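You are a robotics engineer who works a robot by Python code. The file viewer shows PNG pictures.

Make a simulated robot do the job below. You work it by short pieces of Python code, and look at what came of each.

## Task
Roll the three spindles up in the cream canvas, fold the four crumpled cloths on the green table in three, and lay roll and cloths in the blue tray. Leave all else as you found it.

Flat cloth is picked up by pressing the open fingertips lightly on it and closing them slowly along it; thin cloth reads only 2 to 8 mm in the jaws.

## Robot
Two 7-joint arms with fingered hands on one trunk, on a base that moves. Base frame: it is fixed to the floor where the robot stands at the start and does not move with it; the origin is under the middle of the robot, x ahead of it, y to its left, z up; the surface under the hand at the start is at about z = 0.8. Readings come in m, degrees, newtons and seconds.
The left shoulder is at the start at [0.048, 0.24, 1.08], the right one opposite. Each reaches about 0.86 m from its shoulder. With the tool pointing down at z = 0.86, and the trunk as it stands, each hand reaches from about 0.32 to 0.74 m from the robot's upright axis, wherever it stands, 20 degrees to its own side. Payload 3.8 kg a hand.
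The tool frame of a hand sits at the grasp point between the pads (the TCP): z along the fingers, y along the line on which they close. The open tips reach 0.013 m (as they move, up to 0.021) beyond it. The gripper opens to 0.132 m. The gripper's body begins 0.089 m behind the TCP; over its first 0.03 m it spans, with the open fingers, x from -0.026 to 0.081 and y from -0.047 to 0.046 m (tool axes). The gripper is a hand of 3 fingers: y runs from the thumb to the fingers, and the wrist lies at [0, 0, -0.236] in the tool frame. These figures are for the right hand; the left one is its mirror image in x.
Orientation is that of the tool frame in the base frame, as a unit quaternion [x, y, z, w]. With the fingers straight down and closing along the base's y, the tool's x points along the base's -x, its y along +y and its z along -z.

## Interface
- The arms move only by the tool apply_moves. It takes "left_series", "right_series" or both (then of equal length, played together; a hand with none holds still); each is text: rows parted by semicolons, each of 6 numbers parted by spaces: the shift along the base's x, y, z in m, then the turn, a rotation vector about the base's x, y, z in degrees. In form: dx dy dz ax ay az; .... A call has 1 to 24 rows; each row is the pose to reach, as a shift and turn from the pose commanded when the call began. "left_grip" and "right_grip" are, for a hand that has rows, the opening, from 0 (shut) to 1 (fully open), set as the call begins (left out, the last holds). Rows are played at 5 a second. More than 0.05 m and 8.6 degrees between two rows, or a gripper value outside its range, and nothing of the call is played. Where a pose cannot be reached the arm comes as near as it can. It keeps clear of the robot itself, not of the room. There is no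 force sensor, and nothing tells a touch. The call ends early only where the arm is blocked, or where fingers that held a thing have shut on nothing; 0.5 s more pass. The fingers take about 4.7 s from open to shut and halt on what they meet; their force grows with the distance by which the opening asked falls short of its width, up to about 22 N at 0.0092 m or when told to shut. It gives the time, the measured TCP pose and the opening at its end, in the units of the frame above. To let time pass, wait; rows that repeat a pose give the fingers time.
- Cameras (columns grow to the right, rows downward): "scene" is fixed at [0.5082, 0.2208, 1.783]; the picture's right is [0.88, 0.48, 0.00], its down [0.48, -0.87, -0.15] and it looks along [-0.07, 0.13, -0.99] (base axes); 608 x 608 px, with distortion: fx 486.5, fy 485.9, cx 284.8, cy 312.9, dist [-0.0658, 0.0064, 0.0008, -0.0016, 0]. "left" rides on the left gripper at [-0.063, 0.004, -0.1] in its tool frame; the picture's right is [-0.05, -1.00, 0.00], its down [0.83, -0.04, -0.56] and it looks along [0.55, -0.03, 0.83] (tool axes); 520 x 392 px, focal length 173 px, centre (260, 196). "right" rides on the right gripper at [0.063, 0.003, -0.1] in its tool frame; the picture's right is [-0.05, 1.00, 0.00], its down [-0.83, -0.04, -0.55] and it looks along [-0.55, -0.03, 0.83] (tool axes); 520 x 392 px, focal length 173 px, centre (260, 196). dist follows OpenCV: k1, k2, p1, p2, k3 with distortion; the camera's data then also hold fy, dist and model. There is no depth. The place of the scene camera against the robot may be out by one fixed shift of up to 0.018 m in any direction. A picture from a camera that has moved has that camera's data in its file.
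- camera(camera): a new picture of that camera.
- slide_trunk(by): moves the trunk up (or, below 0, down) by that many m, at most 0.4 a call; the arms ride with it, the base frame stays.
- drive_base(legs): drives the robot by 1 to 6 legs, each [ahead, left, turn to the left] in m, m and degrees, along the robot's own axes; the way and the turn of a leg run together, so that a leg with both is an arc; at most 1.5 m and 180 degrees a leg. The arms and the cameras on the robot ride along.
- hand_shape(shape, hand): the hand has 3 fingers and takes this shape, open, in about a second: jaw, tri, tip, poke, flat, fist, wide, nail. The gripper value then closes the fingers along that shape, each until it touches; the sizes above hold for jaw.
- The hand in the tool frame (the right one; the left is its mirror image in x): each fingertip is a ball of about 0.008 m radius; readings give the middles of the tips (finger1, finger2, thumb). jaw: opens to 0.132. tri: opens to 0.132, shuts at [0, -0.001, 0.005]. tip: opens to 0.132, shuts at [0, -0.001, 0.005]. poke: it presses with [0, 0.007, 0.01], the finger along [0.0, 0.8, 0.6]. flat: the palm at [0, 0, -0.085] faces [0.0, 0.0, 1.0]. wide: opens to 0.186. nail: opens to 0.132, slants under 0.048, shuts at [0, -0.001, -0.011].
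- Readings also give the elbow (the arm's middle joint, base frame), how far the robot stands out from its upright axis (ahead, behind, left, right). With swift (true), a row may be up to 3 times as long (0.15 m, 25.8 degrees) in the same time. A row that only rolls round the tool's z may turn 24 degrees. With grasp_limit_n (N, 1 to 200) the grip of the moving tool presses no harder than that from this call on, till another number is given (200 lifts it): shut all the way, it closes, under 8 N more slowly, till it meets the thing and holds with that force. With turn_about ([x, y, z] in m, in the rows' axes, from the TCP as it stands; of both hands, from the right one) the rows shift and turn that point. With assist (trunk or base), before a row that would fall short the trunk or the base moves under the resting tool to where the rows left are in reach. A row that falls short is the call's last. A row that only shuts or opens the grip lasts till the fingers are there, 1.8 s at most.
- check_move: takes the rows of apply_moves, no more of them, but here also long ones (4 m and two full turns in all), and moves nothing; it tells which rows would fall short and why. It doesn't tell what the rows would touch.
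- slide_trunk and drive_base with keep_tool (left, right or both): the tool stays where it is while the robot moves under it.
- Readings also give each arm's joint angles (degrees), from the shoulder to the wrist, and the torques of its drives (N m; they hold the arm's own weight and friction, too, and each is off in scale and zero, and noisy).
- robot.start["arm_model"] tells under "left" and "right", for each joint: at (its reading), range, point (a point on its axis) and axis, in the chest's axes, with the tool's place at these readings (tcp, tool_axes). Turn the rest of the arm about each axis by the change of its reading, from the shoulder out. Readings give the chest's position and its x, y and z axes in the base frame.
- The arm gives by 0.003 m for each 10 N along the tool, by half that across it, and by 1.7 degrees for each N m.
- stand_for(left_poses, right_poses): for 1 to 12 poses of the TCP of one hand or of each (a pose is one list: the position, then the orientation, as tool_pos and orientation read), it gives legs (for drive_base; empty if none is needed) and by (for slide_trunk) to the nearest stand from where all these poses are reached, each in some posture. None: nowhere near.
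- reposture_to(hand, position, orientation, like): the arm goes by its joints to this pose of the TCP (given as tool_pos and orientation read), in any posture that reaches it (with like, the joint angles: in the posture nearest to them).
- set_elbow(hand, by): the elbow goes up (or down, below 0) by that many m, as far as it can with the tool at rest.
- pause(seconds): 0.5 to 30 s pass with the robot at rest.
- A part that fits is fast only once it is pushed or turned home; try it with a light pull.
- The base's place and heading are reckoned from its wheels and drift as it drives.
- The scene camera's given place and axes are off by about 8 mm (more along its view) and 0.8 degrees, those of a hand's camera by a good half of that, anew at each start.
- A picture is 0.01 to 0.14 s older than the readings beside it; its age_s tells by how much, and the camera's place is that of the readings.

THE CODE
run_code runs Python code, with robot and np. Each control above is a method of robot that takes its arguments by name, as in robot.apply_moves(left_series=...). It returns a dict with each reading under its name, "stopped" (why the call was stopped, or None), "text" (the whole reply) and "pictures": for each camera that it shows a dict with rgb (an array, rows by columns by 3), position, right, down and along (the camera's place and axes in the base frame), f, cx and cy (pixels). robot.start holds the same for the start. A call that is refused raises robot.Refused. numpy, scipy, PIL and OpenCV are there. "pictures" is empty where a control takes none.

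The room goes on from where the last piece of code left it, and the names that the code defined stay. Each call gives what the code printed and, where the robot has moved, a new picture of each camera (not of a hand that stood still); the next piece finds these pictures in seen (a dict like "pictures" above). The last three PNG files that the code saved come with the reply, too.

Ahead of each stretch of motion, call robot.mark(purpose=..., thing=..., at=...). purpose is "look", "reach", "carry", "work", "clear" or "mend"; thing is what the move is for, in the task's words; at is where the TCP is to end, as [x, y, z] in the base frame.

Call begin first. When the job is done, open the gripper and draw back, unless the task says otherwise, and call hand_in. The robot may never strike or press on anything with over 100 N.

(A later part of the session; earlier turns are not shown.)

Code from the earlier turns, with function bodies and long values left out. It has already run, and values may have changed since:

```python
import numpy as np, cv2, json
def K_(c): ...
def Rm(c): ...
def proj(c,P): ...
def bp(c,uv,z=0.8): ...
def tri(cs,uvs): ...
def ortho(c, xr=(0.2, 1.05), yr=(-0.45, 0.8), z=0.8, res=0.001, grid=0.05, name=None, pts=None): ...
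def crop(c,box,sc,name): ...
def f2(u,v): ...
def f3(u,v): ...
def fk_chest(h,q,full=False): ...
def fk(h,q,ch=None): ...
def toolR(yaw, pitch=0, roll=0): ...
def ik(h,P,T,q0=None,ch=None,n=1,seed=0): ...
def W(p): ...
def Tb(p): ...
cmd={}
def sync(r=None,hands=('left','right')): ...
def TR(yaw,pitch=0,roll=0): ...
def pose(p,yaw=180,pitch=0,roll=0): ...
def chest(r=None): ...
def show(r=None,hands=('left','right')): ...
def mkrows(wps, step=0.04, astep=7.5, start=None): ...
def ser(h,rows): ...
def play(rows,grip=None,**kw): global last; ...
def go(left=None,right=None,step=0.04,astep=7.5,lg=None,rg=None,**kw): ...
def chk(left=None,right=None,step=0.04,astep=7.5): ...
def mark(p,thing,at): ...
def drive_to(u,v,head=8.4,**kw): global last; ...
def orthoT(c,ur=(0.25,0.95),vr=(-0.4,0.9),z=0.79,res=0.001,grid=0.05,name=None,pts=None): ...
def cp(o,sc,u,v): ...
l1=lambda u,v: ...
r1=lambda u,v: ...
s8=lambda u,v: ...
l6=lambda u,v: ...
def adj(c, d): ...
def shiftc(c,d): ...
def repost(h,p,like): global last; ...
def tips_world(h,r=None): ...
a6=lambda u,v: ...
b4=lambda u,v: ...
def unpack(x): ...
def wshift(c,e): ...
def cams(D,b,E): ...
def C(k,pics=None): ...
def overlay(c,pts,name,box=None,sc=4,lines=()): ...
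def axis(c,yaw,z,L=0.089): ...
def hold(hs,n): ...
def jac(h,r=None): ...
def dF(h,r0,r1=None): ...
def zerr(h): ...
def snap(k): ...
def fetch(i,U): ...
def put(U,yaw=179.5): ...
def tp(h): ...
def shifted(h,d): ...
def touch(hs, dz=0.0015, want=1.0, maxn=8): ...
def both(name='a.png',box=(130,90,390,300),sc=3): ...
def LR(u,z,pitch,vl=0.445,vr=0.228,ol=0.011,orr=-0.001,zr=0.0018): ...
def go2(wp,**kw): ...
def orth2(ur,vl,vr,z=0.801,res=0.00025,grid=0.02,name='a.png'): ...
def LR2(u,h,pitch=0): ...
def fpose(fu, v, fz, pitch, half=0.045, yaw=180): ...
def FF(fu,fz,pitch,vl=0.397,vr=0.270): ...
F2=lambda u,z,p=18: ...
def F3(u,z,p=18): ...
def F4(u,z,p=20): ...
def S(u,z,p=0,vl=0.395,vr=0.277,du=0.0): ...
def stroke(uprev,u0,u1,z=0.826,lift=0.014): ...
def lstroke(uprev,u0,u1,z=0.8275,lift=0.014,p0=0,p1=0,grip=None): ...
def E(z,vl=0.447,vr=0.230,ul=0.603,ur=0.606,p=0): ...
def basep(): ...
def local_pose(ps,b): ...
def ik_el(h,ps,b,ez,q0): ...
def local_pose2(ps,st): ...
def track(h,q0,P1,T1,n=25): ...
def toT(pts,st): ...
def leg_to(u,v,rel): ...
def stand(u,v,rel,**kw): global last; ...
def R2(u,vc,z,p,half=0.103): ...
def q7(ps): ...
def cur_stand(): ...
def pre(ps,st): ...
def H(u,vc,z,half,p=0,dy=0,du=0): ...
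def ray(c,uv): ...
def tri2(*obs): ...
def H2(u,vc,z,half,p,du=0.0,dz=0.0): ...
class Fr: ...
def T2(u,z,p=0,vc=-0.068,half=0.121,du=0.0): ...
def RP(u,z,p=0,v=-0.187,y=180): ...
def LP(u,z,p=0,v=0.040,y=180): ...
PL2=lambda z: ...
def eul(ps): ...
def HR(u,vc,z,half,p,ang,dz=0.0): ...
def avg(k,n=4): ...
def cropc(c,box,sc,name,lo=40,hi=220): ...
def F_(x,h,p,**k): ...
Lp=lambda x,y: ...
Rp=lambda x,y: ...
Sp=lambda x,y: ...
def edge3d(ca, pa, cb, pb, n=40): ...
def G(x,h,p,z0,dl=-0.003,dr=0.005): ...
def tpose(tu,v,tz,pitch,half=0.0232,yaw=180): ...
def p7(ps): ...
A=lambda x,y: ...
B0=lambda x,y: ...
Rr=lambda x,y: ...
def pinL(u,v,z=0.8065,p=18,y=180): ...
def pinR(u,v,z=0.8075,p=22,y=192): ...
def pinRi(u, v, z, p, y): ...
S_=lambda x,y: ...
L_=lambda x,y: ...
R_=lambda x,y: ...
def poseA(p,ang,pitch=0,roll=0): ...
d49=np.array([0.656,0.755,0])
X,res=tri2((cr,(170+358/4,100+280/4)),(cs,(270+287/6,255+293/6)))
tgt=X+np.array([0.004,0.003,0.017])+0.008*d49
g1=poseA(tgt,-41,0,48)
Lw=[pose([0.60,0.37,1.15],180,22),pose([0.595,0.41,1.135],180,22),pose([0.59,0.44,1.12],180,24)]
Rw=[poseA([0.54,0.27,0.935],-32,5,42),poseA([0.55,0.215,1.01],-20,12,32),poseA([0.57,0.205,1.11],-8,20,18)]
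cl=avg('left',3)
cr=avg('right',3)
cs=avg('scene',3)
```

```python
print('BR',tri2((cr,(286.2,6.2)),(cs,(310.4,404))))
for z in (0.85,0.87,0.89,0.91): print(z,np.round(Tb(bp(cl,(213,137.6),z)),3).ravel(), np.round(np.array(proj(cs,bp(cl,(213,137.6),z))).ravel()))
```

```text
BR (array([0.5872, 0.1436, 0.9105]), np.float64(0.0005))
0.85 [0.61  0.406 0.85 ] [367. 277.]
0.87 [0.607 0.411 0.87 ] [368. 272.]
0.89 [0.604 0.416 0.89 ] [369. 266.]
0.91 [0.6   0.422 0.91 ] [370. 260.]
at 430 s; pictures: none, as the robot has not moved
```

```python
def LY(u,z,p,ro,dz=-0.04): return (pose([u,0.468,z],180,p),poseA([u,0.228,z+dz],0,p,ro))
wp=[LY(0.53,1.10,20,16,-0.03),LY(0.505,1.065,18,15),LY(0.515,1.04,18,14),LY(0.55,1.012,18,13),LY(0.61,0.965,18,11),LY(0.67,0.912,18,9),LY(0.705,0.878,18,8,-0.035)]
r=chk(left=[w[0] for w in wp],right=[w[1] for w in wp])
mark('mend','orange cloth',wp[-1][1][0])
if 'every row' in r['text']:
    go2(wp,step=0.022); show()
    orthoT(snap('scene'),(0.42,0.82),(0.12,0.57),z=0.803,res=0.0005,grid=0.05,name='a.png')
```

```text
10 rows: every row is in reach
left fingertips at the last pose, as now bent (base frame): [[0.622, 0.577, 0.87], [0.628, 0.554, 0.875], [0.629, 0.566, 0.876]]
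right fingertips at the last pose, as now bent (base frame): [[0.663, 0.317, 0.836], [0.66, 0.341, 0.838], [0.672, 0.33, 0.841]]
t 434.0 stopped None base [0.0752, 0.2098, -3.9] chest [0.1174, 0.2033, 1.0776]
left uvz [0.7036 0.4679 0.8775] err mm [-1.4 -0.1 -0.5] deg [-0.   0.1  0.1] open 0.0 q [114.0, 99.7, -92.5, 112.3, -93.6, 65.7, 52.7]
   tips [[-0.0121, 0.0069, 0.0064], [0.0122, 0.0029, 0.0017], [-0.0005, -0.0004, 0.0014]] tq [8.34, 3.21, 6.49, -0.78, -0.29, -0.19, 0.08]
right uvz [0.7044 0.2277 0.8434] err mm [-0.6 -0.3  0.4] deg [-0.1 -0.1 -0.2] open 0.0 q [120.2, 17.6, -83.2, 66.3, -97.0, 68.3, 66.0]
   tips [[0.012, 0.0029, 0.0048], [-0.0118, 0.0042, 0.006], [-0.0002, -0.0068, 0.0053]] tq [15.84, 5.32, 6.05, -1.53, -0.37, -0.35, -0.05]
at 434 s; pictures: scene, right, left, a.png
```

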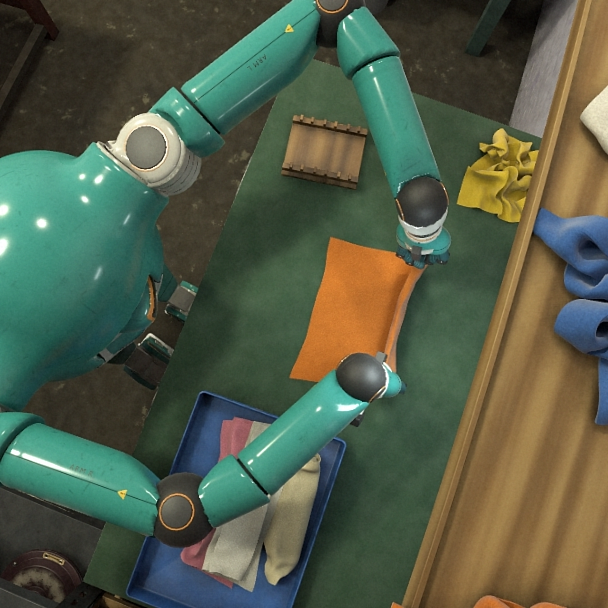

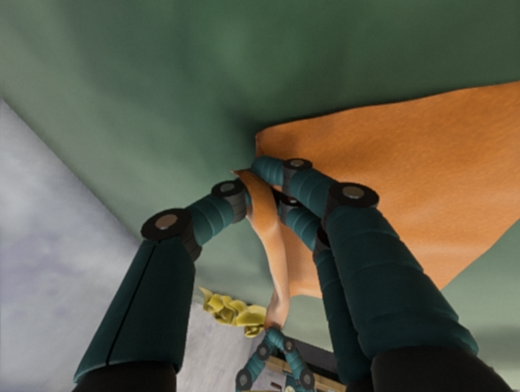

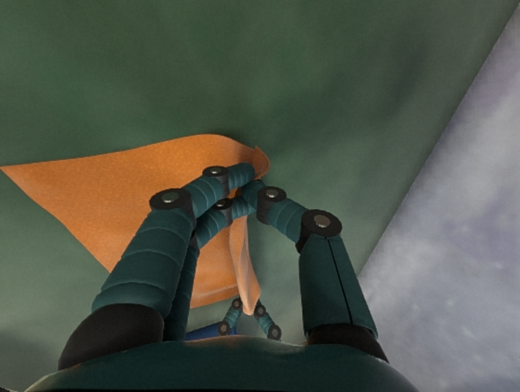

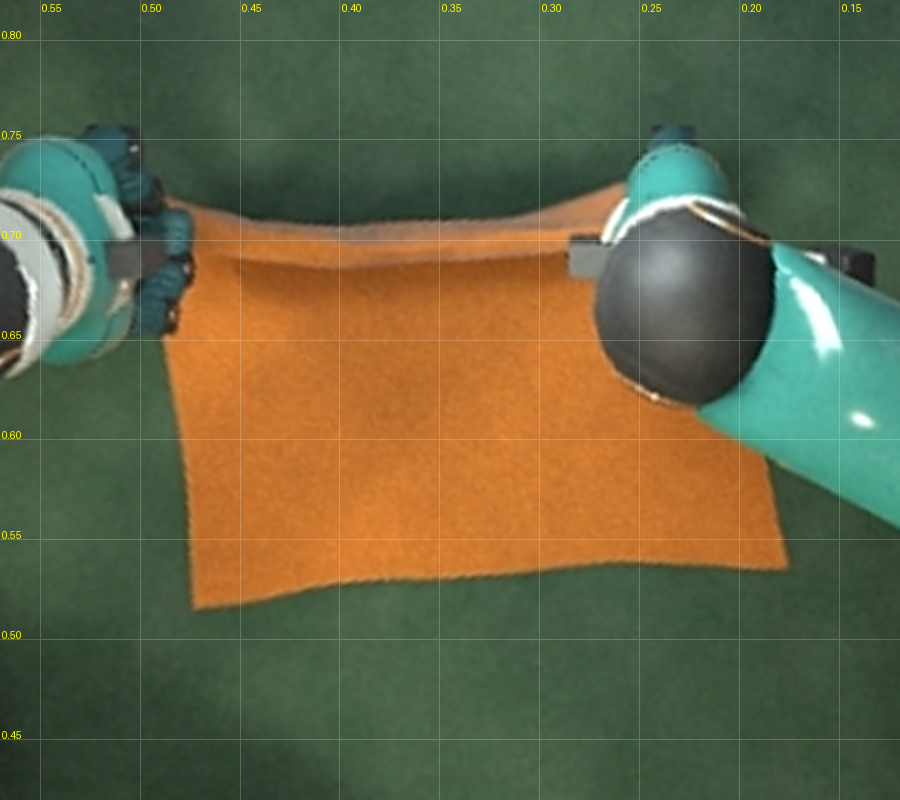

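```python
mark('clear','orange cloth',W([0.727,0.228,0.83]))
pl,pr=pose([0.745,0.468,0.84],180,20),poseA([0.727,0.228,0.83],0,21,8)
go(left=[pl],right=[pr],step=0.015)
play({'left':[pl]*4,'right':[pr]*4},{'left':0.21,'right':0.21})
hl=pose([0.546,0.455,0.832],184,0); hr=pose([0.562,0.199,0.834],184,0)
mark('reach','orange cloth',hr[0])
go(left=[pose([0.75,0.468,0.868],180,20),pose([0.66,0.462,0.875],182,10),pose([0.56,0.456,0.85],184,2),hl],
   right=[poseA([0.728,0.228,0.868],0,22,8),poseA([0.66,0.215,0.875],2,11,4),pose([0.575,0.20,0.85],184,2),hr],step=0.03); show()
orth2((0.49,0.61),(0.40,0.50),(0.15,0.25),z=0.801,res=0.0002,grid=0.01,name='a.png')
```

```text
t 439.1 stopped None base [0.0753, 0.2098, -3.9] chest [0.1173, 0.2034, 1.0786]
left uvz [0.5449 0.4555 0.8324] err mm [-1.1  0.5  0.4] deg [-0.1 -0.1  0.1] open 0.0274 q [105.8, 107.0, -90.1, 131.9, -86.0, 71.0, 64.3]
   tips [[-0.0114, 0.022, 0.0065], [0.0122, 0.022, 0.0049], [0.0011, -0.0236, 0.0043]] tq [6.02, 2.87, 4.97, -0.59, 0.09, -0.04, 0.01]
right uvz [0.5608 0.1987 0.8346] err mm [-1.2 -0.3  0.6] deg [-0.  -0.2  0.2] open 0.03 q [120.4, 23.6, -83.3, 87.3, -85.2, 81.9, 72.4]
   tips [[0.0124, 0.0222, 0.0042], [-0.0118, 0.0219, 0.0044], [0.0007, -0.023, 0.0035]] tq [14.24, 3.98, 6.4, -1.93, -0.11, 0.06, -0.11]
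at 439 s; pictures: scene, right, left, a.png
```

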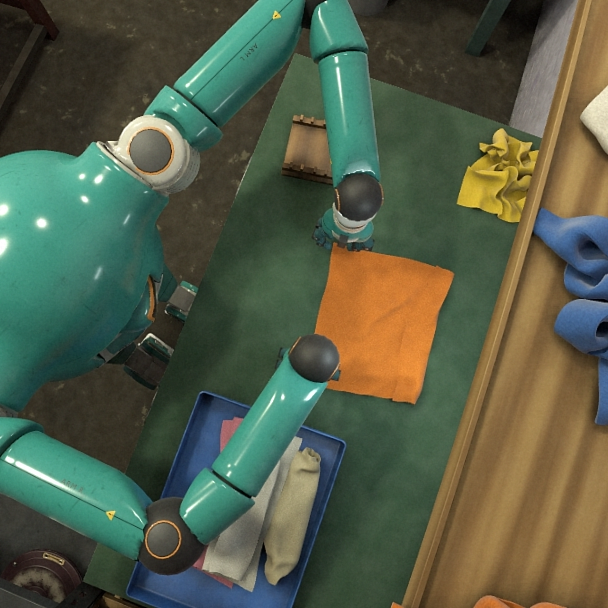

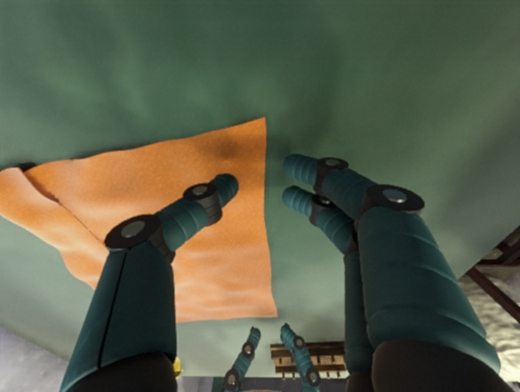

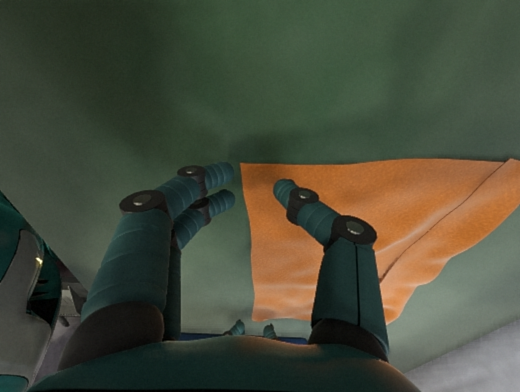

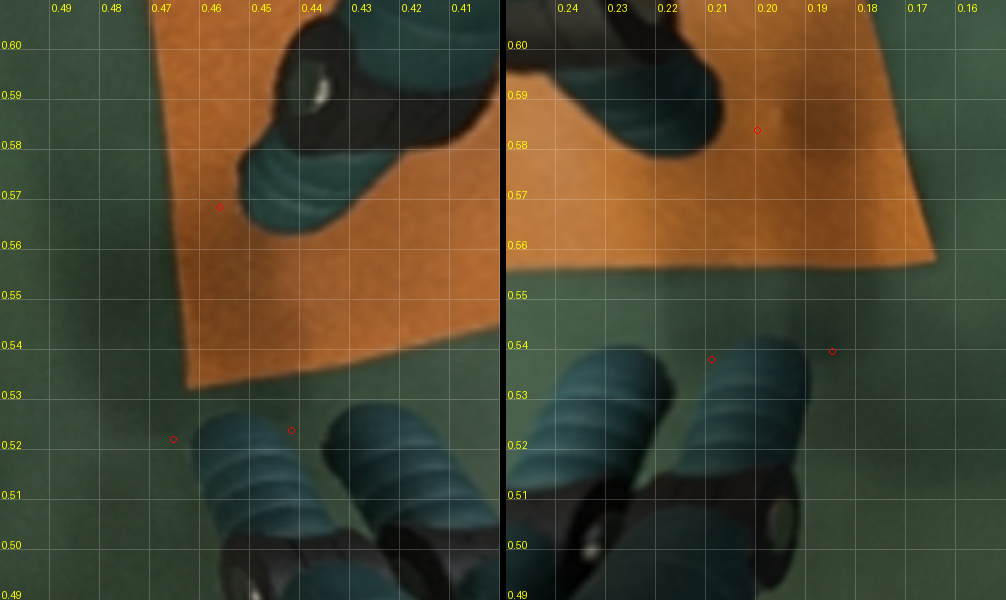

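```python
PL=pose([0.5645,0.4435,0.8125],188,0); PR=pose([0.585,0.1905,0.814],184,0)
up=lambda P,d:(P[0]+[0,0,d],P[1])
play({'left':[up(PL,0.012),up(PL,0.006),PL],'right':[up(PR,0.012),up(PR,0.006),PR]}); print(zerr('left'),zerr('right'))
orth2((0.51,0.63),(0.39,0.49),(0.14,0.24),z=0.801,res=0.0002,grid=0.01,name='a.png')
mark('work','orange cloth',PR[0])
play({'left':[PL]*7,'right':[PR]*7},{'left':0.0,'right':0.0}); show()
both('b.png',(190,110,330,250),5)
```

```text
2.6000000000000467 2.0000000000000018
STOPPED stopped in row 1 (right hand): the held thing left the tool; the commanded pose is now the measured one
time_s: 442.4
left_tool_pos: [0.4925, 0.5203, 0.8153]
left_orientation: [0.801, -0.599, 0.002, 0.0]
left_opening: 0.0
left_shape: jaw
left_fingertips: [[-0.0118, 0.0003, 0.0054], [0.0123, 0.0026, 0.0058], [0.0008, -0.011, 0.0033]]
left_joint angles: [108.7, 101.8, -95.4, 128.0, -87.7, 68.8, 69.3]
left_joint torques: [6.78, 2.94, 5.39, -0.18, -0.03, 0.03, 0.06]
left_elbow: [0.302, 0.726, 1.1568]
right_tool_pos: [0.5501, 0.2736, 0.8172]
right_orientation: [0.78, -0.625, 0.001, -0.003]
right_opening: 0.0
right_shape: jaw
right_fingertips: [[0.0116, 0.0014, 0.0061], [-0.0124, 0.0046, 0.0063], [-0.0004, -0.0016, 0.0048]]
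right_joint angles: [118.6, 22.8, -84.2, 82.0, -86.3, 81.0, 67.7]
right_joint torques: [13.26, 3.93, 5.45, -1.27, -0.33, -0.15, -0.13]
right_elbow: [0.4702, -0.012, 1.0971]
left joints allow a turn about the tool's z of: [240.0, -100.0]
right joints allow a turn about the tool's z of: [100.0, -240.0]
trunk travel left (down, up): [-0.379, 0.103]
robot x, y, heading: [0.0753, 0.2098, -3.9]
stands out: [0.52, 0.28, 0.61, 0.3]
chest position: [0.1172, 0.2031, 1.0784]
chest axes: [[0.894, -0.0635, -0.4436], [0.0709, 0.9975, 0.0002], [0.4425, -0.0316, 0.8962]]
stopped in row 1 (right hand): the held thing left the tool; the commanded pose is now the measured one
t 442.4 stopped stopped in row 1 (right hand): the held thing left the tool; the commanded pose is now the measured one base [0.0753, 0.2098, -3.9] chest [0.1172, 0.2031, 1.0784]
left uvz [0.5632 0.4428 0.8153] err mm [0. 0. 0.] deg [0. 0. 0.] open 0.0 q [108.7, 101.8, -95.4, 128.0, -87.7, 68.8, 69.3]
   tips [[-0.0118, 0.0003, 0.0054], [0.0123, 0.0026, 0.0058], [0.0008, -0.011, 0.0033]] tq [6.78, 2.94, 5.39, -0.18, -0.03, 0.03, 0.06]
right uvz [0.5842 0.1903 0.8172] err mm [0. 0. 0.] deg [0. 0. 0.] open 0.0 q [118.6, 22.8, -84.2, 82.0, -86.3, 81.0, 67.7]
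   tips [[0.0116, 0.0014, 0.0061], [-0.0124, 0.0046, 0.0063], [-0.0004, -0.0016, 0.0048]] tq [13.26, 3.93, 5.45, -1.27, -0.33, -0.15, -0.13]
at 443 s; pictures: scene, right, left, a.png, b.png
```

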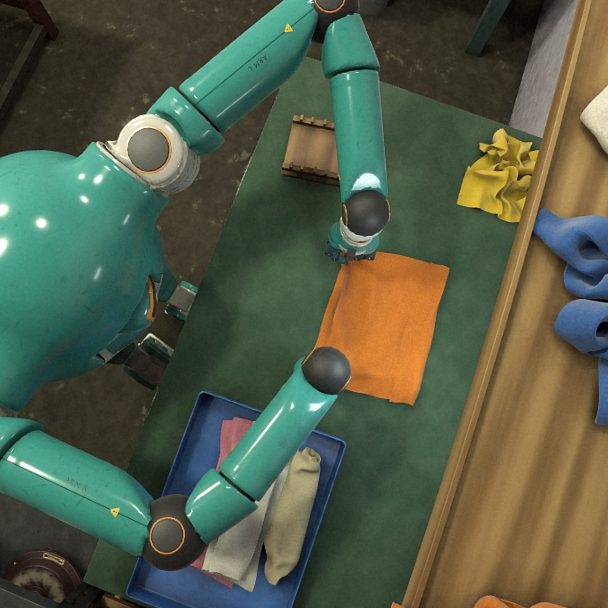

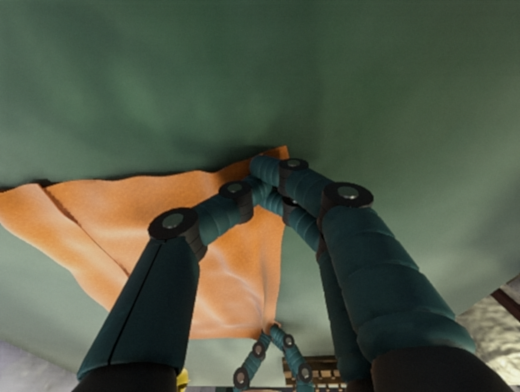

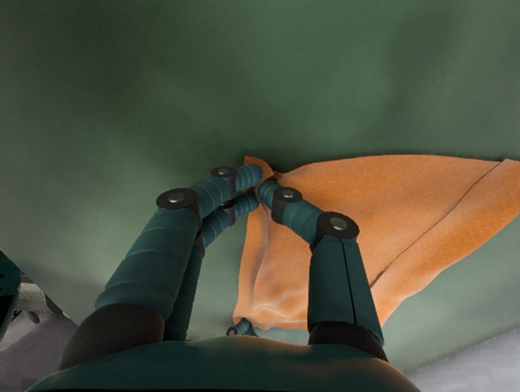

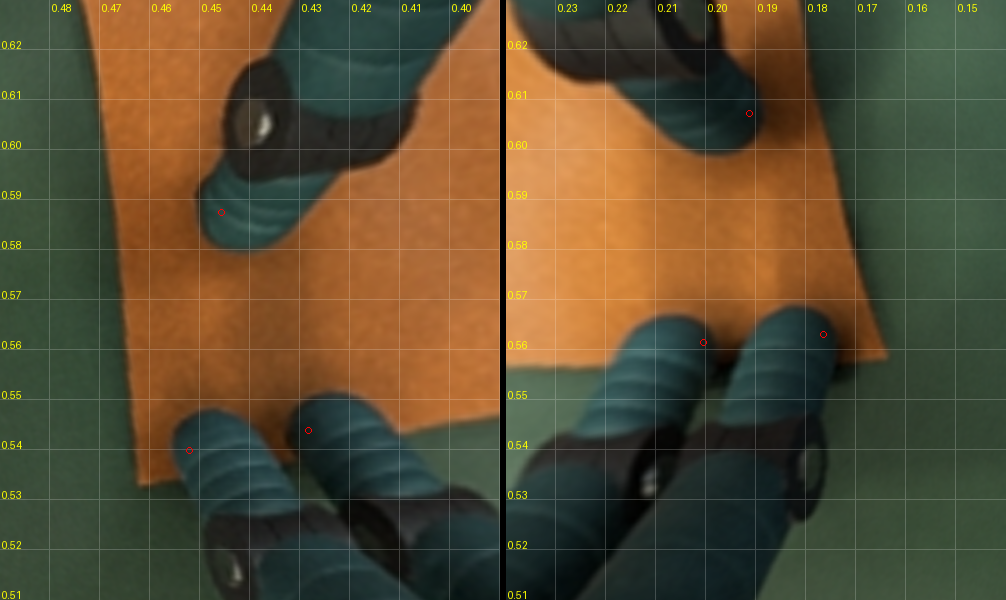

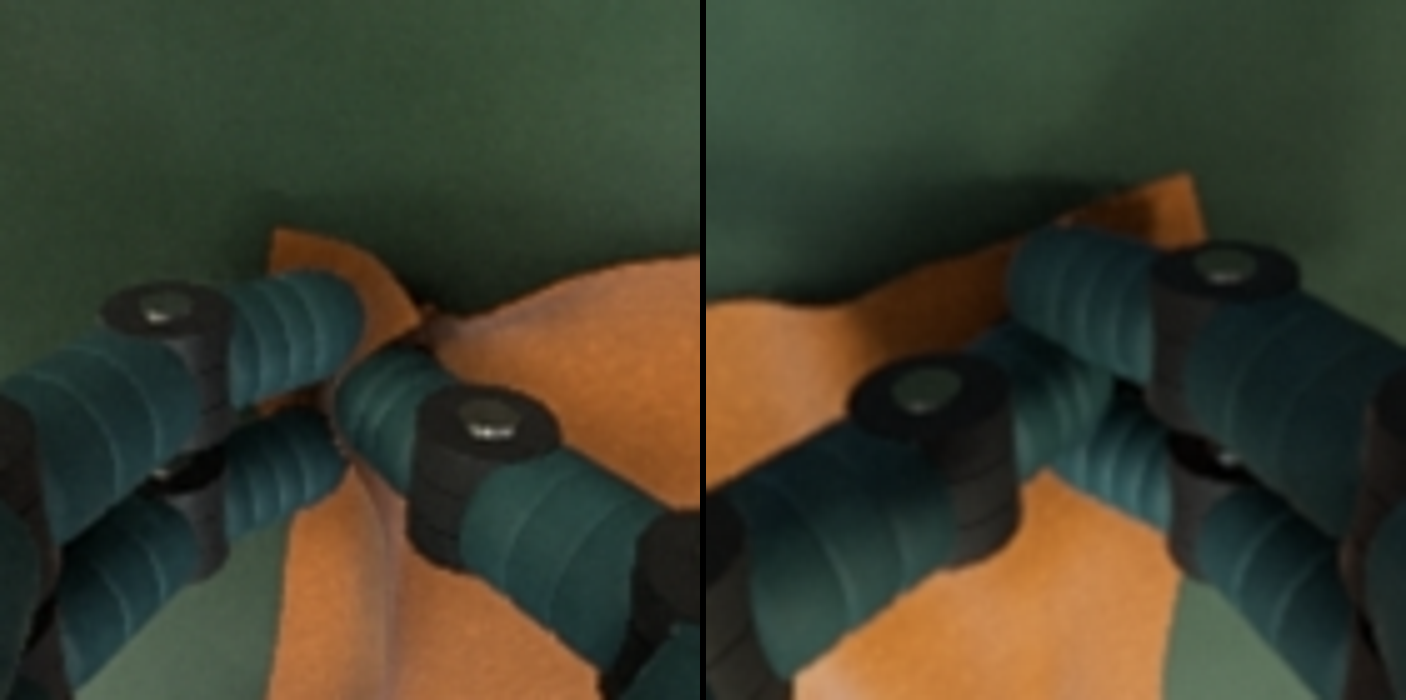

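```python
mark('mend','orange cloth',W([0.585,0.1905,0.814]))
P1=pose([0.5845,0.1905,0.825],184,-1)
play({'right':[pose([0.5845,0.1905,0.821],184,0),P1,P1,P1,P1]},{'right':0.24}); show(hands=('right',))
orthoT(snap('right'),(0.53,0.65),(0.14,0.26),z=0.802,res=0.0002,grid=0.01,name='a.png',pts=Tb(tips_world('right')))
```

```text
t 443.9 stopped None base [0.0753, 0.2098, -3.9] chest [0.1175, 0.2036, 1.0784]
right uvz [0.5846 0.1905 0.8226] err mm [ 0.1  0.  -2.4] deg [-0.   0.2  0.1] open 0.0314 q [118.9, 22.4, -83.6, 80.4, -84.6, 82.3, 66.3]
   tips [[0.0122, 0.0237, 0.0046], [-0.0122, 0.0235, 0.0052], [-0.0008, -0.0247, 0.005]] tq [14.99, 3.94, 6.97, -1.42, -0.12, 0.07, 0.0]
at 444 s; pictures: scene, right, a.png
```

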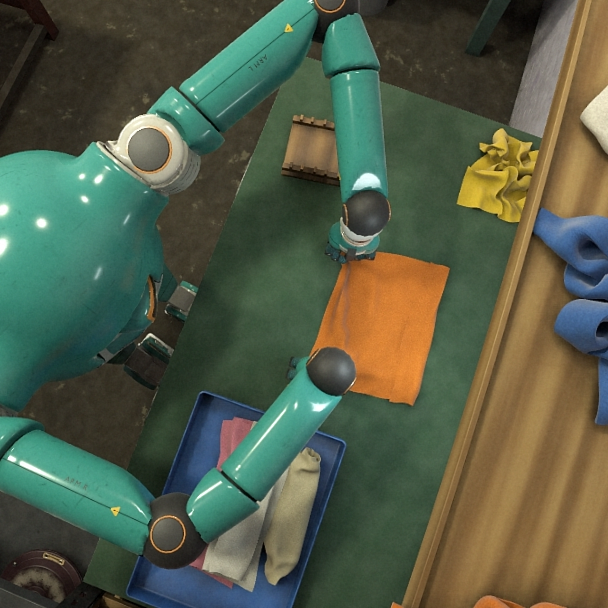

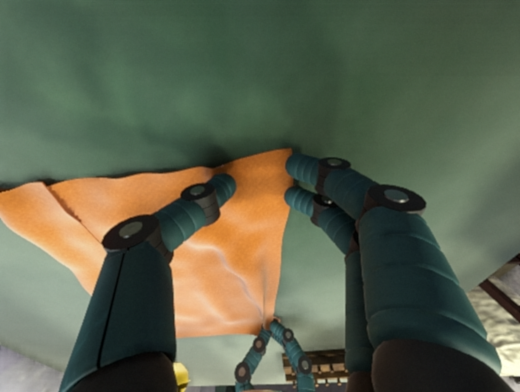

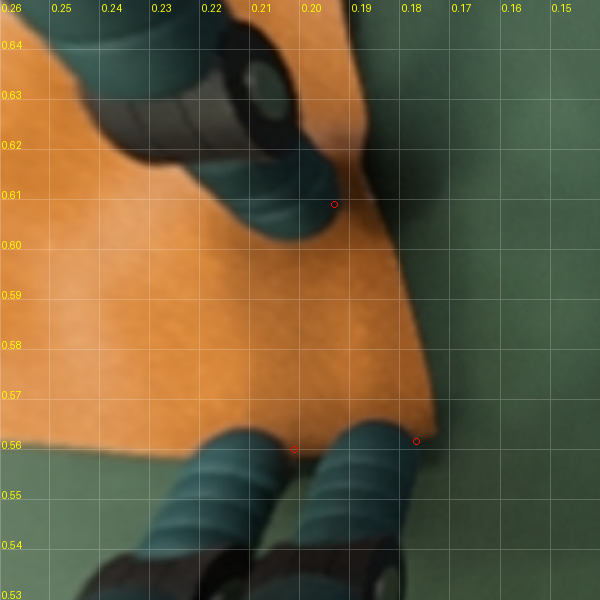

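```python
PR=pose([0.590,0.2025,0.8135],188,-1.5)
play({'right':[up(PR,0.011),up(PR,0.005),PR]}); print(zerr('right'), np.round(Tb(tips_world('right')),4))
mark('work','orange cloth',PR[0])
play({'right':[PR]*8},{'right':0.0}); show()
both('b.png',(190,110,330,250),5)
```

```text
2.2999999999999687 [[0.5691 0.1878 0.8117]
 [0.566  0.212  0.8111]
 [0.6144 0.2056 0.8128]]
t 448.3 stopped None base [0.0753, 0.2098, -3.9] chest [0.117, 0.2032, 1.0783]
left uvz [0.5631 0.4429 0.8154] err mm [-0.1  0.1  0.1] deg [ 0.  -0.  -0.2] open 0.0 q [108.7, 101.8, -95.4, 128.0, -87.7, 68.8, 69.3]
   tips [[-0.0118, 0.0003, 0.0054], [0.0123, 0.0026, 0.0058], [0.0008, -0.011, 0.0033]] tq [7.52, 3.03, 5.29, -0.15, 0.02, 0.01, 0.06]
right uvz [0.5904 0.2028 0.8141] err mm [0.4 0.3 0.6] deg [-0.2  0.  -0.1] open 0.0044 q [118.5, 19.3, -83.8, 76.0, -84.9, 82.3, 61.2]
   tips [[0.0121, 0.0022, 0.0028], [-0.0118, 0.0003, 0.0027], [0.0004, -0.0102, 0.0006]] tq [12.71, 3.68, 5.03, -1.39, -0.26, -0.15, -0.11]
at 448 s; pictures: scene, right, b.png
```

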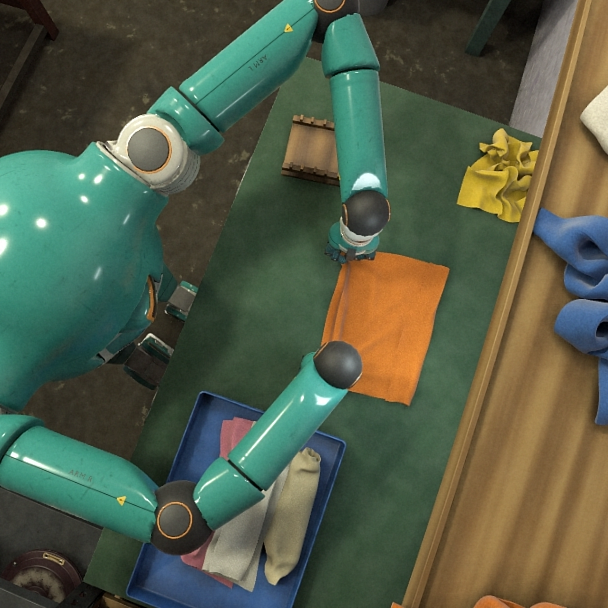

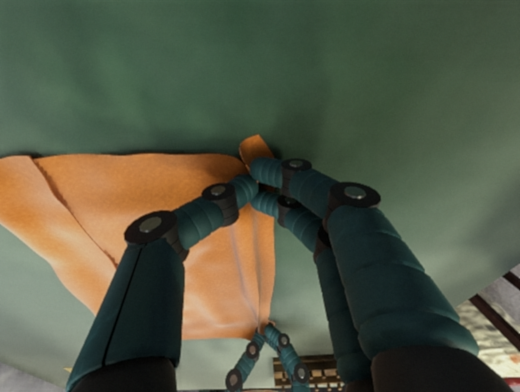

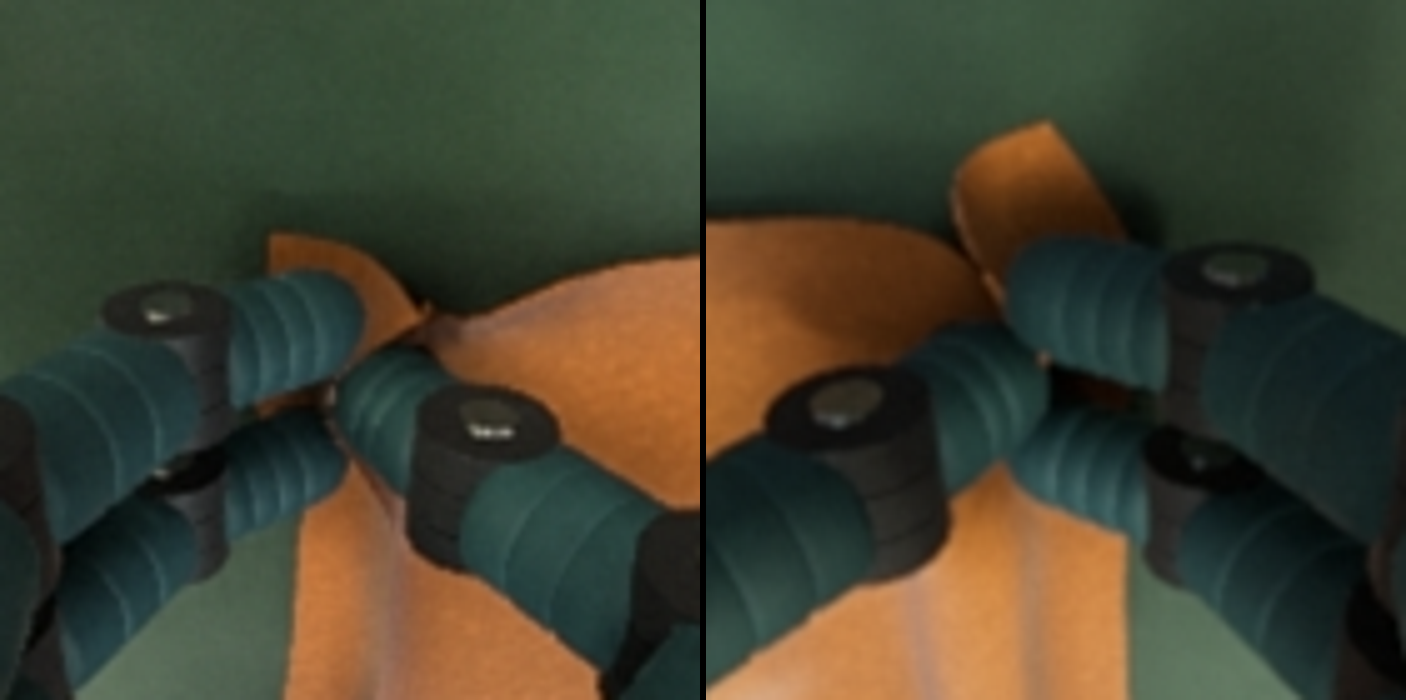

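```python
mark('carry','orange cloth',W([0.59,0.2,0.865]))
go2([(pose([0.566,0.442,0.835],187,1),pose([0.590,0.203,0.835],187,0)),(pose([0.578,0.435,0.868],184,4),pose([0.594,0.198,0.869],184,4))],step=0.016); show()
both('b.png',(170,100,350,340),4)
```

```text
t 449.6 stopped None base [0.0753, 0.2098, -3.9] chest [0.1173, 0.2032, 1.0783]
left uvz [0.5788 0.4352 0.8686] err mm [0.8 0.2 0.6] deg [-0.2  0.  -0.1] open 0.0 q [113.3, 103.7, -89.7, 128.6, -84.4, 74.9, 65.6]
   tips [[-0.0118, 0.0003, 0.0054], [0.0123, 0.0026, 0.0058], [0.0008, -0.011, 0.0033]] tq [7.09, 1.71, 5.3, -0.96, -0.06, 0.0, 0.07]
right uvz [0.5943 0.1981 0.8662] err mm [ 0.3  0.1 -2.8] deg [ 0.1  0.2 -0.1] open 0.0 q [123.2, 23.5, -81.7, 82.6, -85.6, 83.3, 69.0]
   tips [[0.0117, -0.0047, 0.0018], [-0.0118, -0.0013, 0.0035], [-0.0002, -0.0067, 0.0004]] tq [14.27, 5.2, 7.02, -1.58, -0.15, 0.13, -0.08]
at 450 s; pictures: scene, right, left, b.png
```

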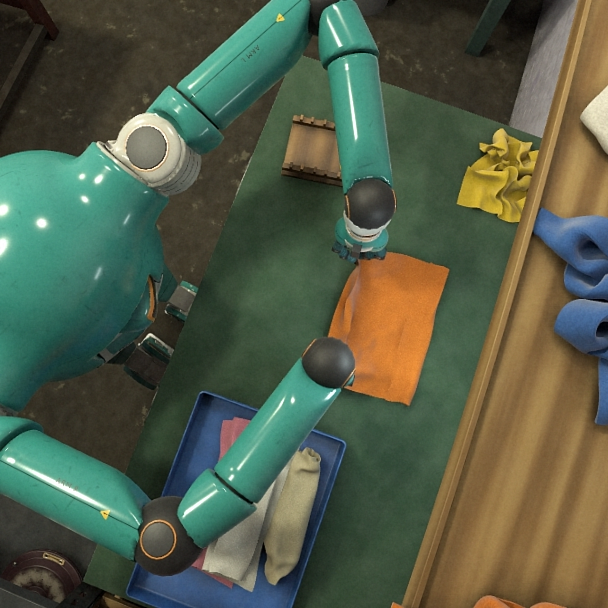

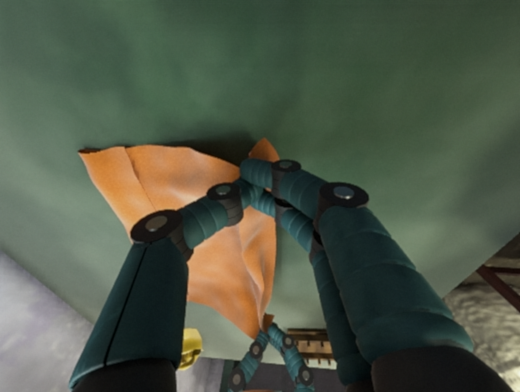

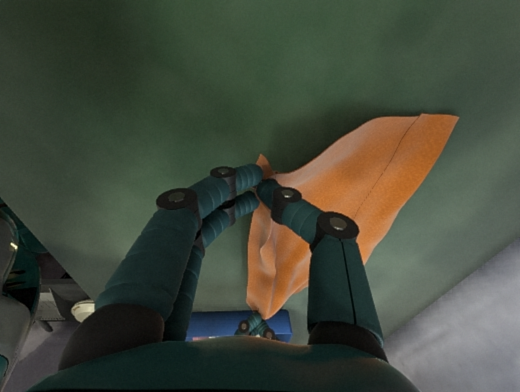

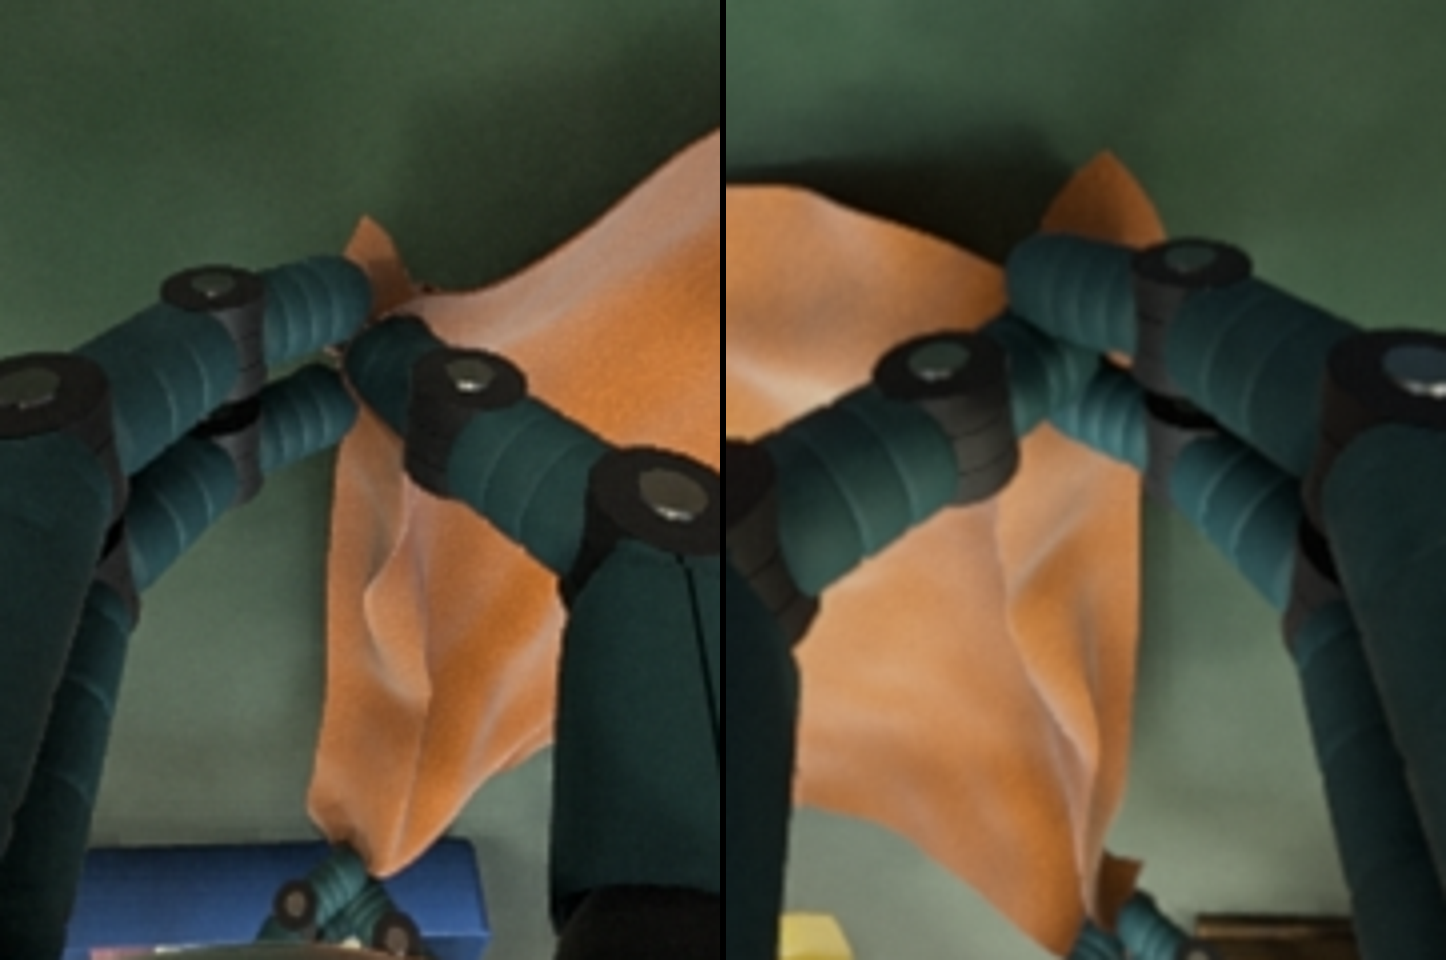

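```python
cmd['right']=(cmd['right'][0]+np.array([0,0,-0.003]),cmd['right'][1])
mark('mend','orange cloth',W([0.591,0.203,0.816]))
P1=pose([0.591,0.203,0.820],187,0)
go(left=[pose([0.57,0.44,0.838],186,2)],right=[P1],step=0.016)
play({'right':[P1]*6},{'right':0.27}); show(hands=('right',))
cr=snap('right')
orthoT(cr,(0.53,0.65),(0.14,0.26),z=0.803,res=0.0002,grid=0.01,name='a.png',pts=Tb(tips_world('right'))); cropc(cr,(190,110,340,270),5,'b.png',5,200)
```

```text
t 453.0 stopped None base [0.0753, 0.2098, -3.9] chest [0.1172, 0.2032, 1.0783]
right uvz [0.5916 0.203  0.8204] err mm [ 0.6 -0.   0.4] deg [-0.1 -0.2 -0.1] open 0.0359 q [119.1, 20.1, -83.6, 78.0, -86.0, 81.9, 63.6]
   tips [[0.0122, 0.0264, 0.0054], [-0.0119, 0.0258, 0.0053], [0.0004, -0.0273, 0.0043]] tq [14.76, 4.14, 6.86, -1.06, -0.16, 0.07, -0.09]
at 453 s; pictures: scene, right, left, a.png, b.png
```

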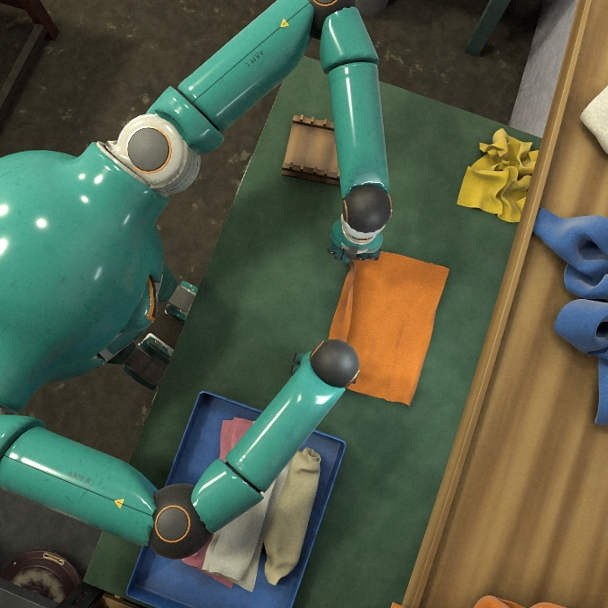

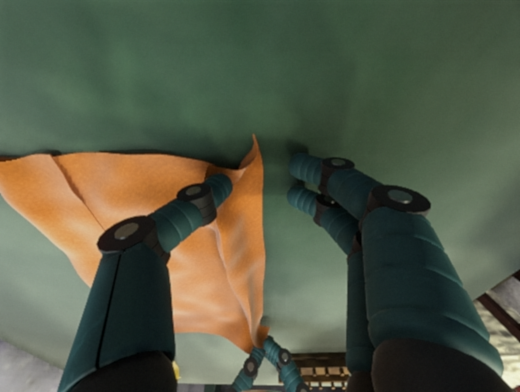

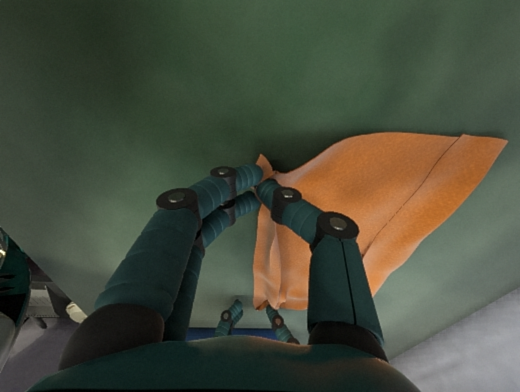

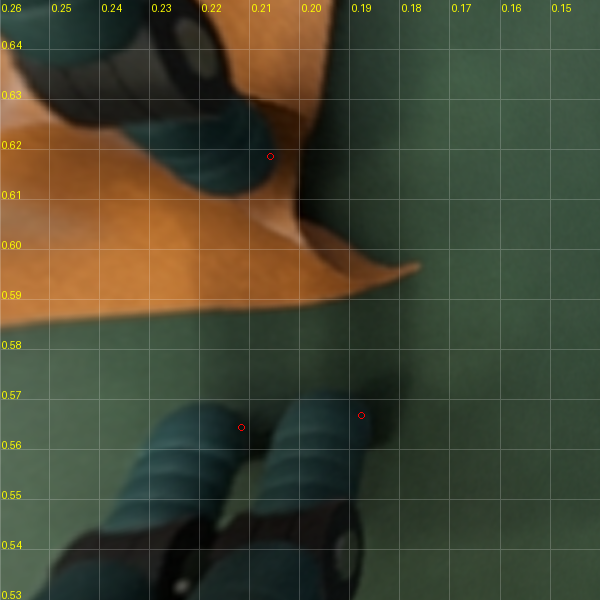

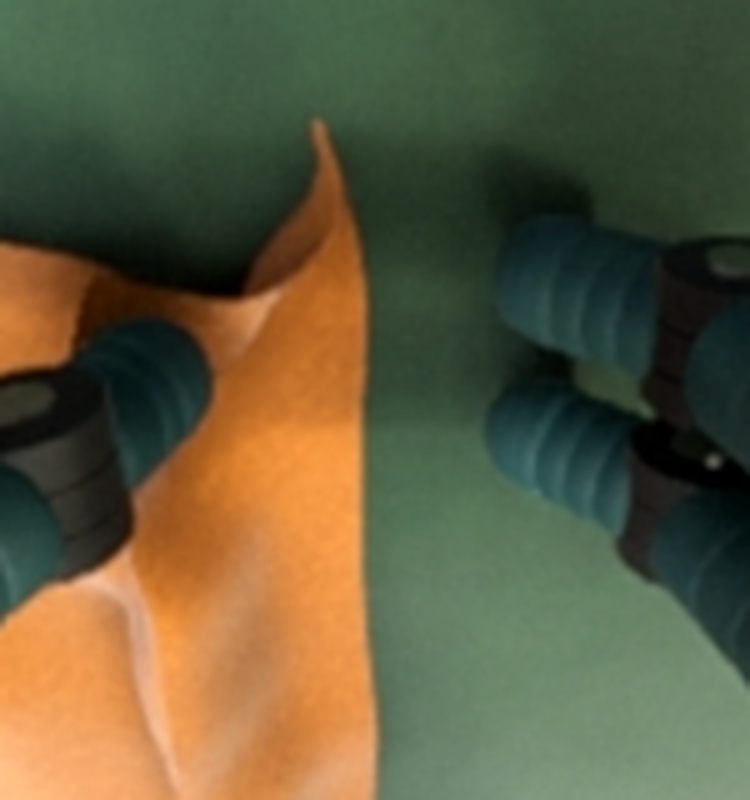

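```python
PR=pose([0.610,0.214,0.8148],186,0)
play({'right':[pose([0.592,0.203,0.831],187,0),pose([0.600,0.208,0.838],186,0),pose([0.610,0.214,0.834],186,0),pose([0.610,0.214,0.823],186,0),PR]},{'right':0.22}); print(zerr('right'), np.round(Tb(tips_world('right')),4))
cr=snap('right'); cropc(cr,(190,110,340,270),5,'a.png',5,200)
mark('work','orange cloth',PR[0])
play({'right':[PR]*10},{'right':0.0},grasp_limit_n=7); show(hands=('right',))
cr=snap('right'); cropc(cr,(190,110,340,270),5,'b.png',5,200)
```

```text
1.8000000000000238 [[0.5884 0.1992 0.8119]
 [0.5861 0.2236 0.8108]
 [0.6329 0.2168 0.8124]]
t 458.2 stopped None base [0.0753, 0.2098, -3.9] chest [0.1171, 0.2032, 1.0783]
right uvz [0.6104 0.2147 0.8169] err mm [0.4 0.7 2.1] deg [ 0.  0. -0.] open 0.0 q [119.2, 16.3, -83.5, 69.9, -85.6, 82.2, 60.3]
   tips [[0.0121, 0.008, 0.0056], [-0.012, 0.0041, 0.005], [-0.0004, -0.0101, 0.0048]] tq [13.65, 4.02, 5.17, -1.15, -0.01, 0.3, -0.11]
at 458 s; pictures: scene, right, a.png, b.png
```

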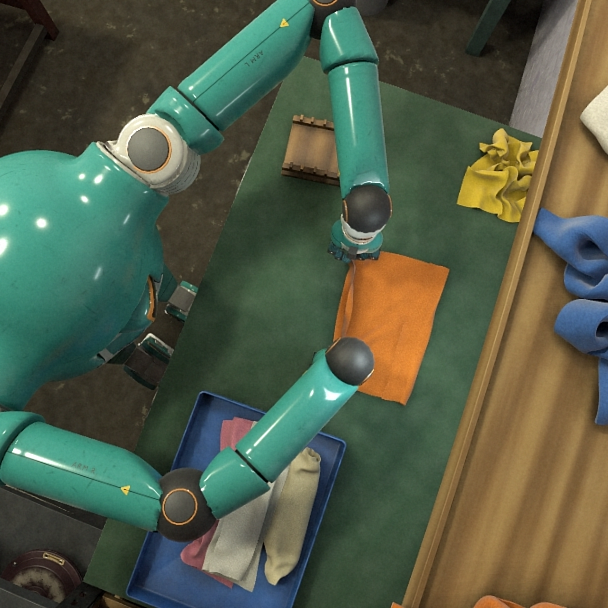

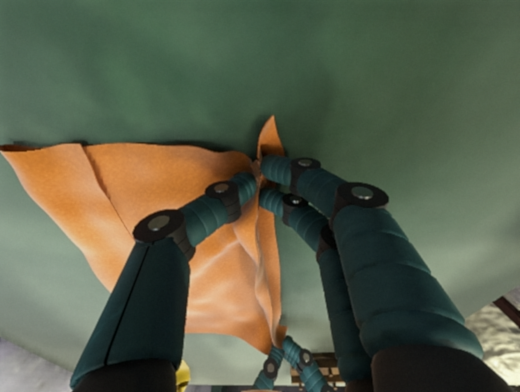

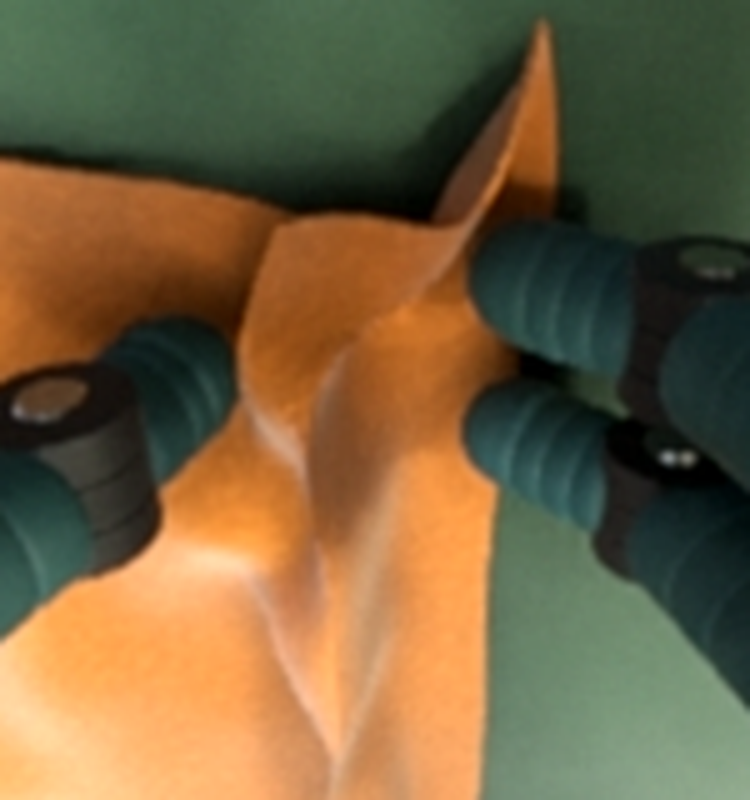

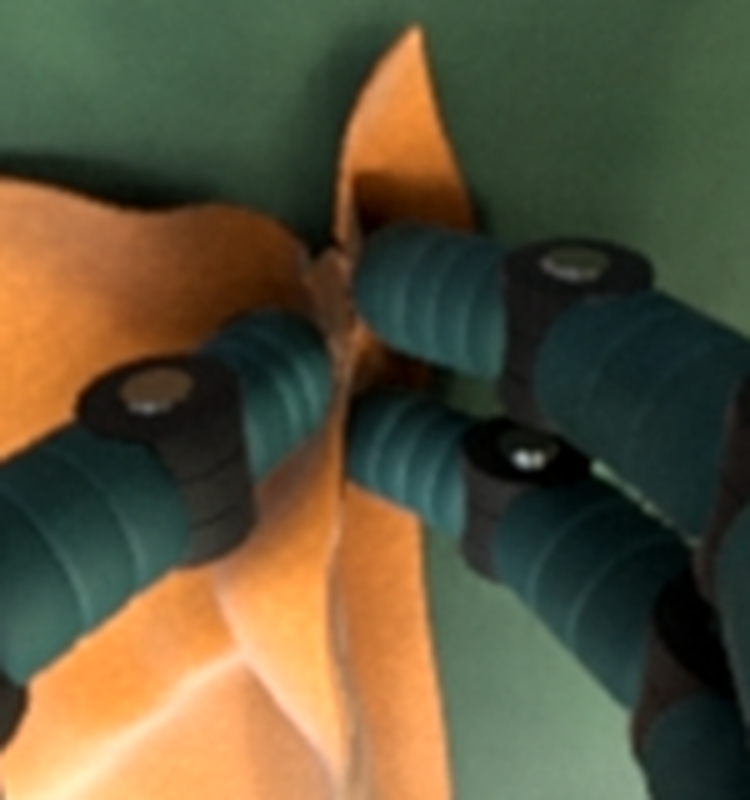

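```python
mark('carry','orange cloth',W([0.61,0.085,1.14]))
play({'right':[pose([0.610,0.213,0.824],186,0),pose([0.609,0.211,0.836],186,1)]},grasp_limit_n=12); show(hands=('right',))
wp=[HR(0.595,0.32,0.90,0.117,7,4),HR(0.605,0.28,1.0,0.118,17,2),HR(0.61,0.235,1.09,0.118,26,0),HR(0.61,0.20,1.145,0.118,30,0)]
go2(wp,step=0.028); show()
```

```text
t 459.1 stopped None base [0.0753, 0.2098, -3.9] chest [0.1172, 0.2033, 1.0783]
right uvz [0.6095 0.211  0.8358] err mm [ 0.5  0.  -0.2] deg [-0.3 -0.  -0.1] open 0.0 q [120.8, 17.9, -82.7, 72.4, -85.3, 83.2, 61.6]
   tips [[0.012, 0.0061, 0.004], [-0.0122, 0.0049, 0.0055], [0.0003, -0.0072, 0.0035]] tq [15.27, 5.25, 7.07, -1.11, -0.14, 0.3, -0.06]
t 462.2 stopped None base [0.0753, 0.2097, -3.9] chest [0.1174, 0.203, 1.0783]
left uvz [0.6103 0.3183 1.145 ] err mm [0.3 0.3 0. ] deg [ 0.3  0.1 -0. ] open 0.0 q [144.2, 84.1, -71.6, 118.5, -79.7, 102.8, 78.0]
   tips [[-0.0124, 0.0021, 0.0057], [0.0123, 0.0026, 0.0058], [-0.0003, -0.0098, 0.0033]] tq [9.22, -0.94, 4.93, -2.64, -0.59, -0.08, 0.07]
right uvz [0.6106 0.0821 1.1463] err mm [ 0.6  0.1 -0.2] deg [ 0.   0.2 -0.1] open 0.0 q [143.1, 49.7, -69.8, 96.5, -85.5, 93.8, 68.1]
   tips [[0.012, 0.0048, 0.0038], [-0.0122, 0.0049, 0.0055], [0.0004, -0.0084, 0.0034]] tq [12.31, 2.72, 6.15, -3.92, -0.54, -0.01, -0.12]
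at 462 s; pictures: scene, right, left
```

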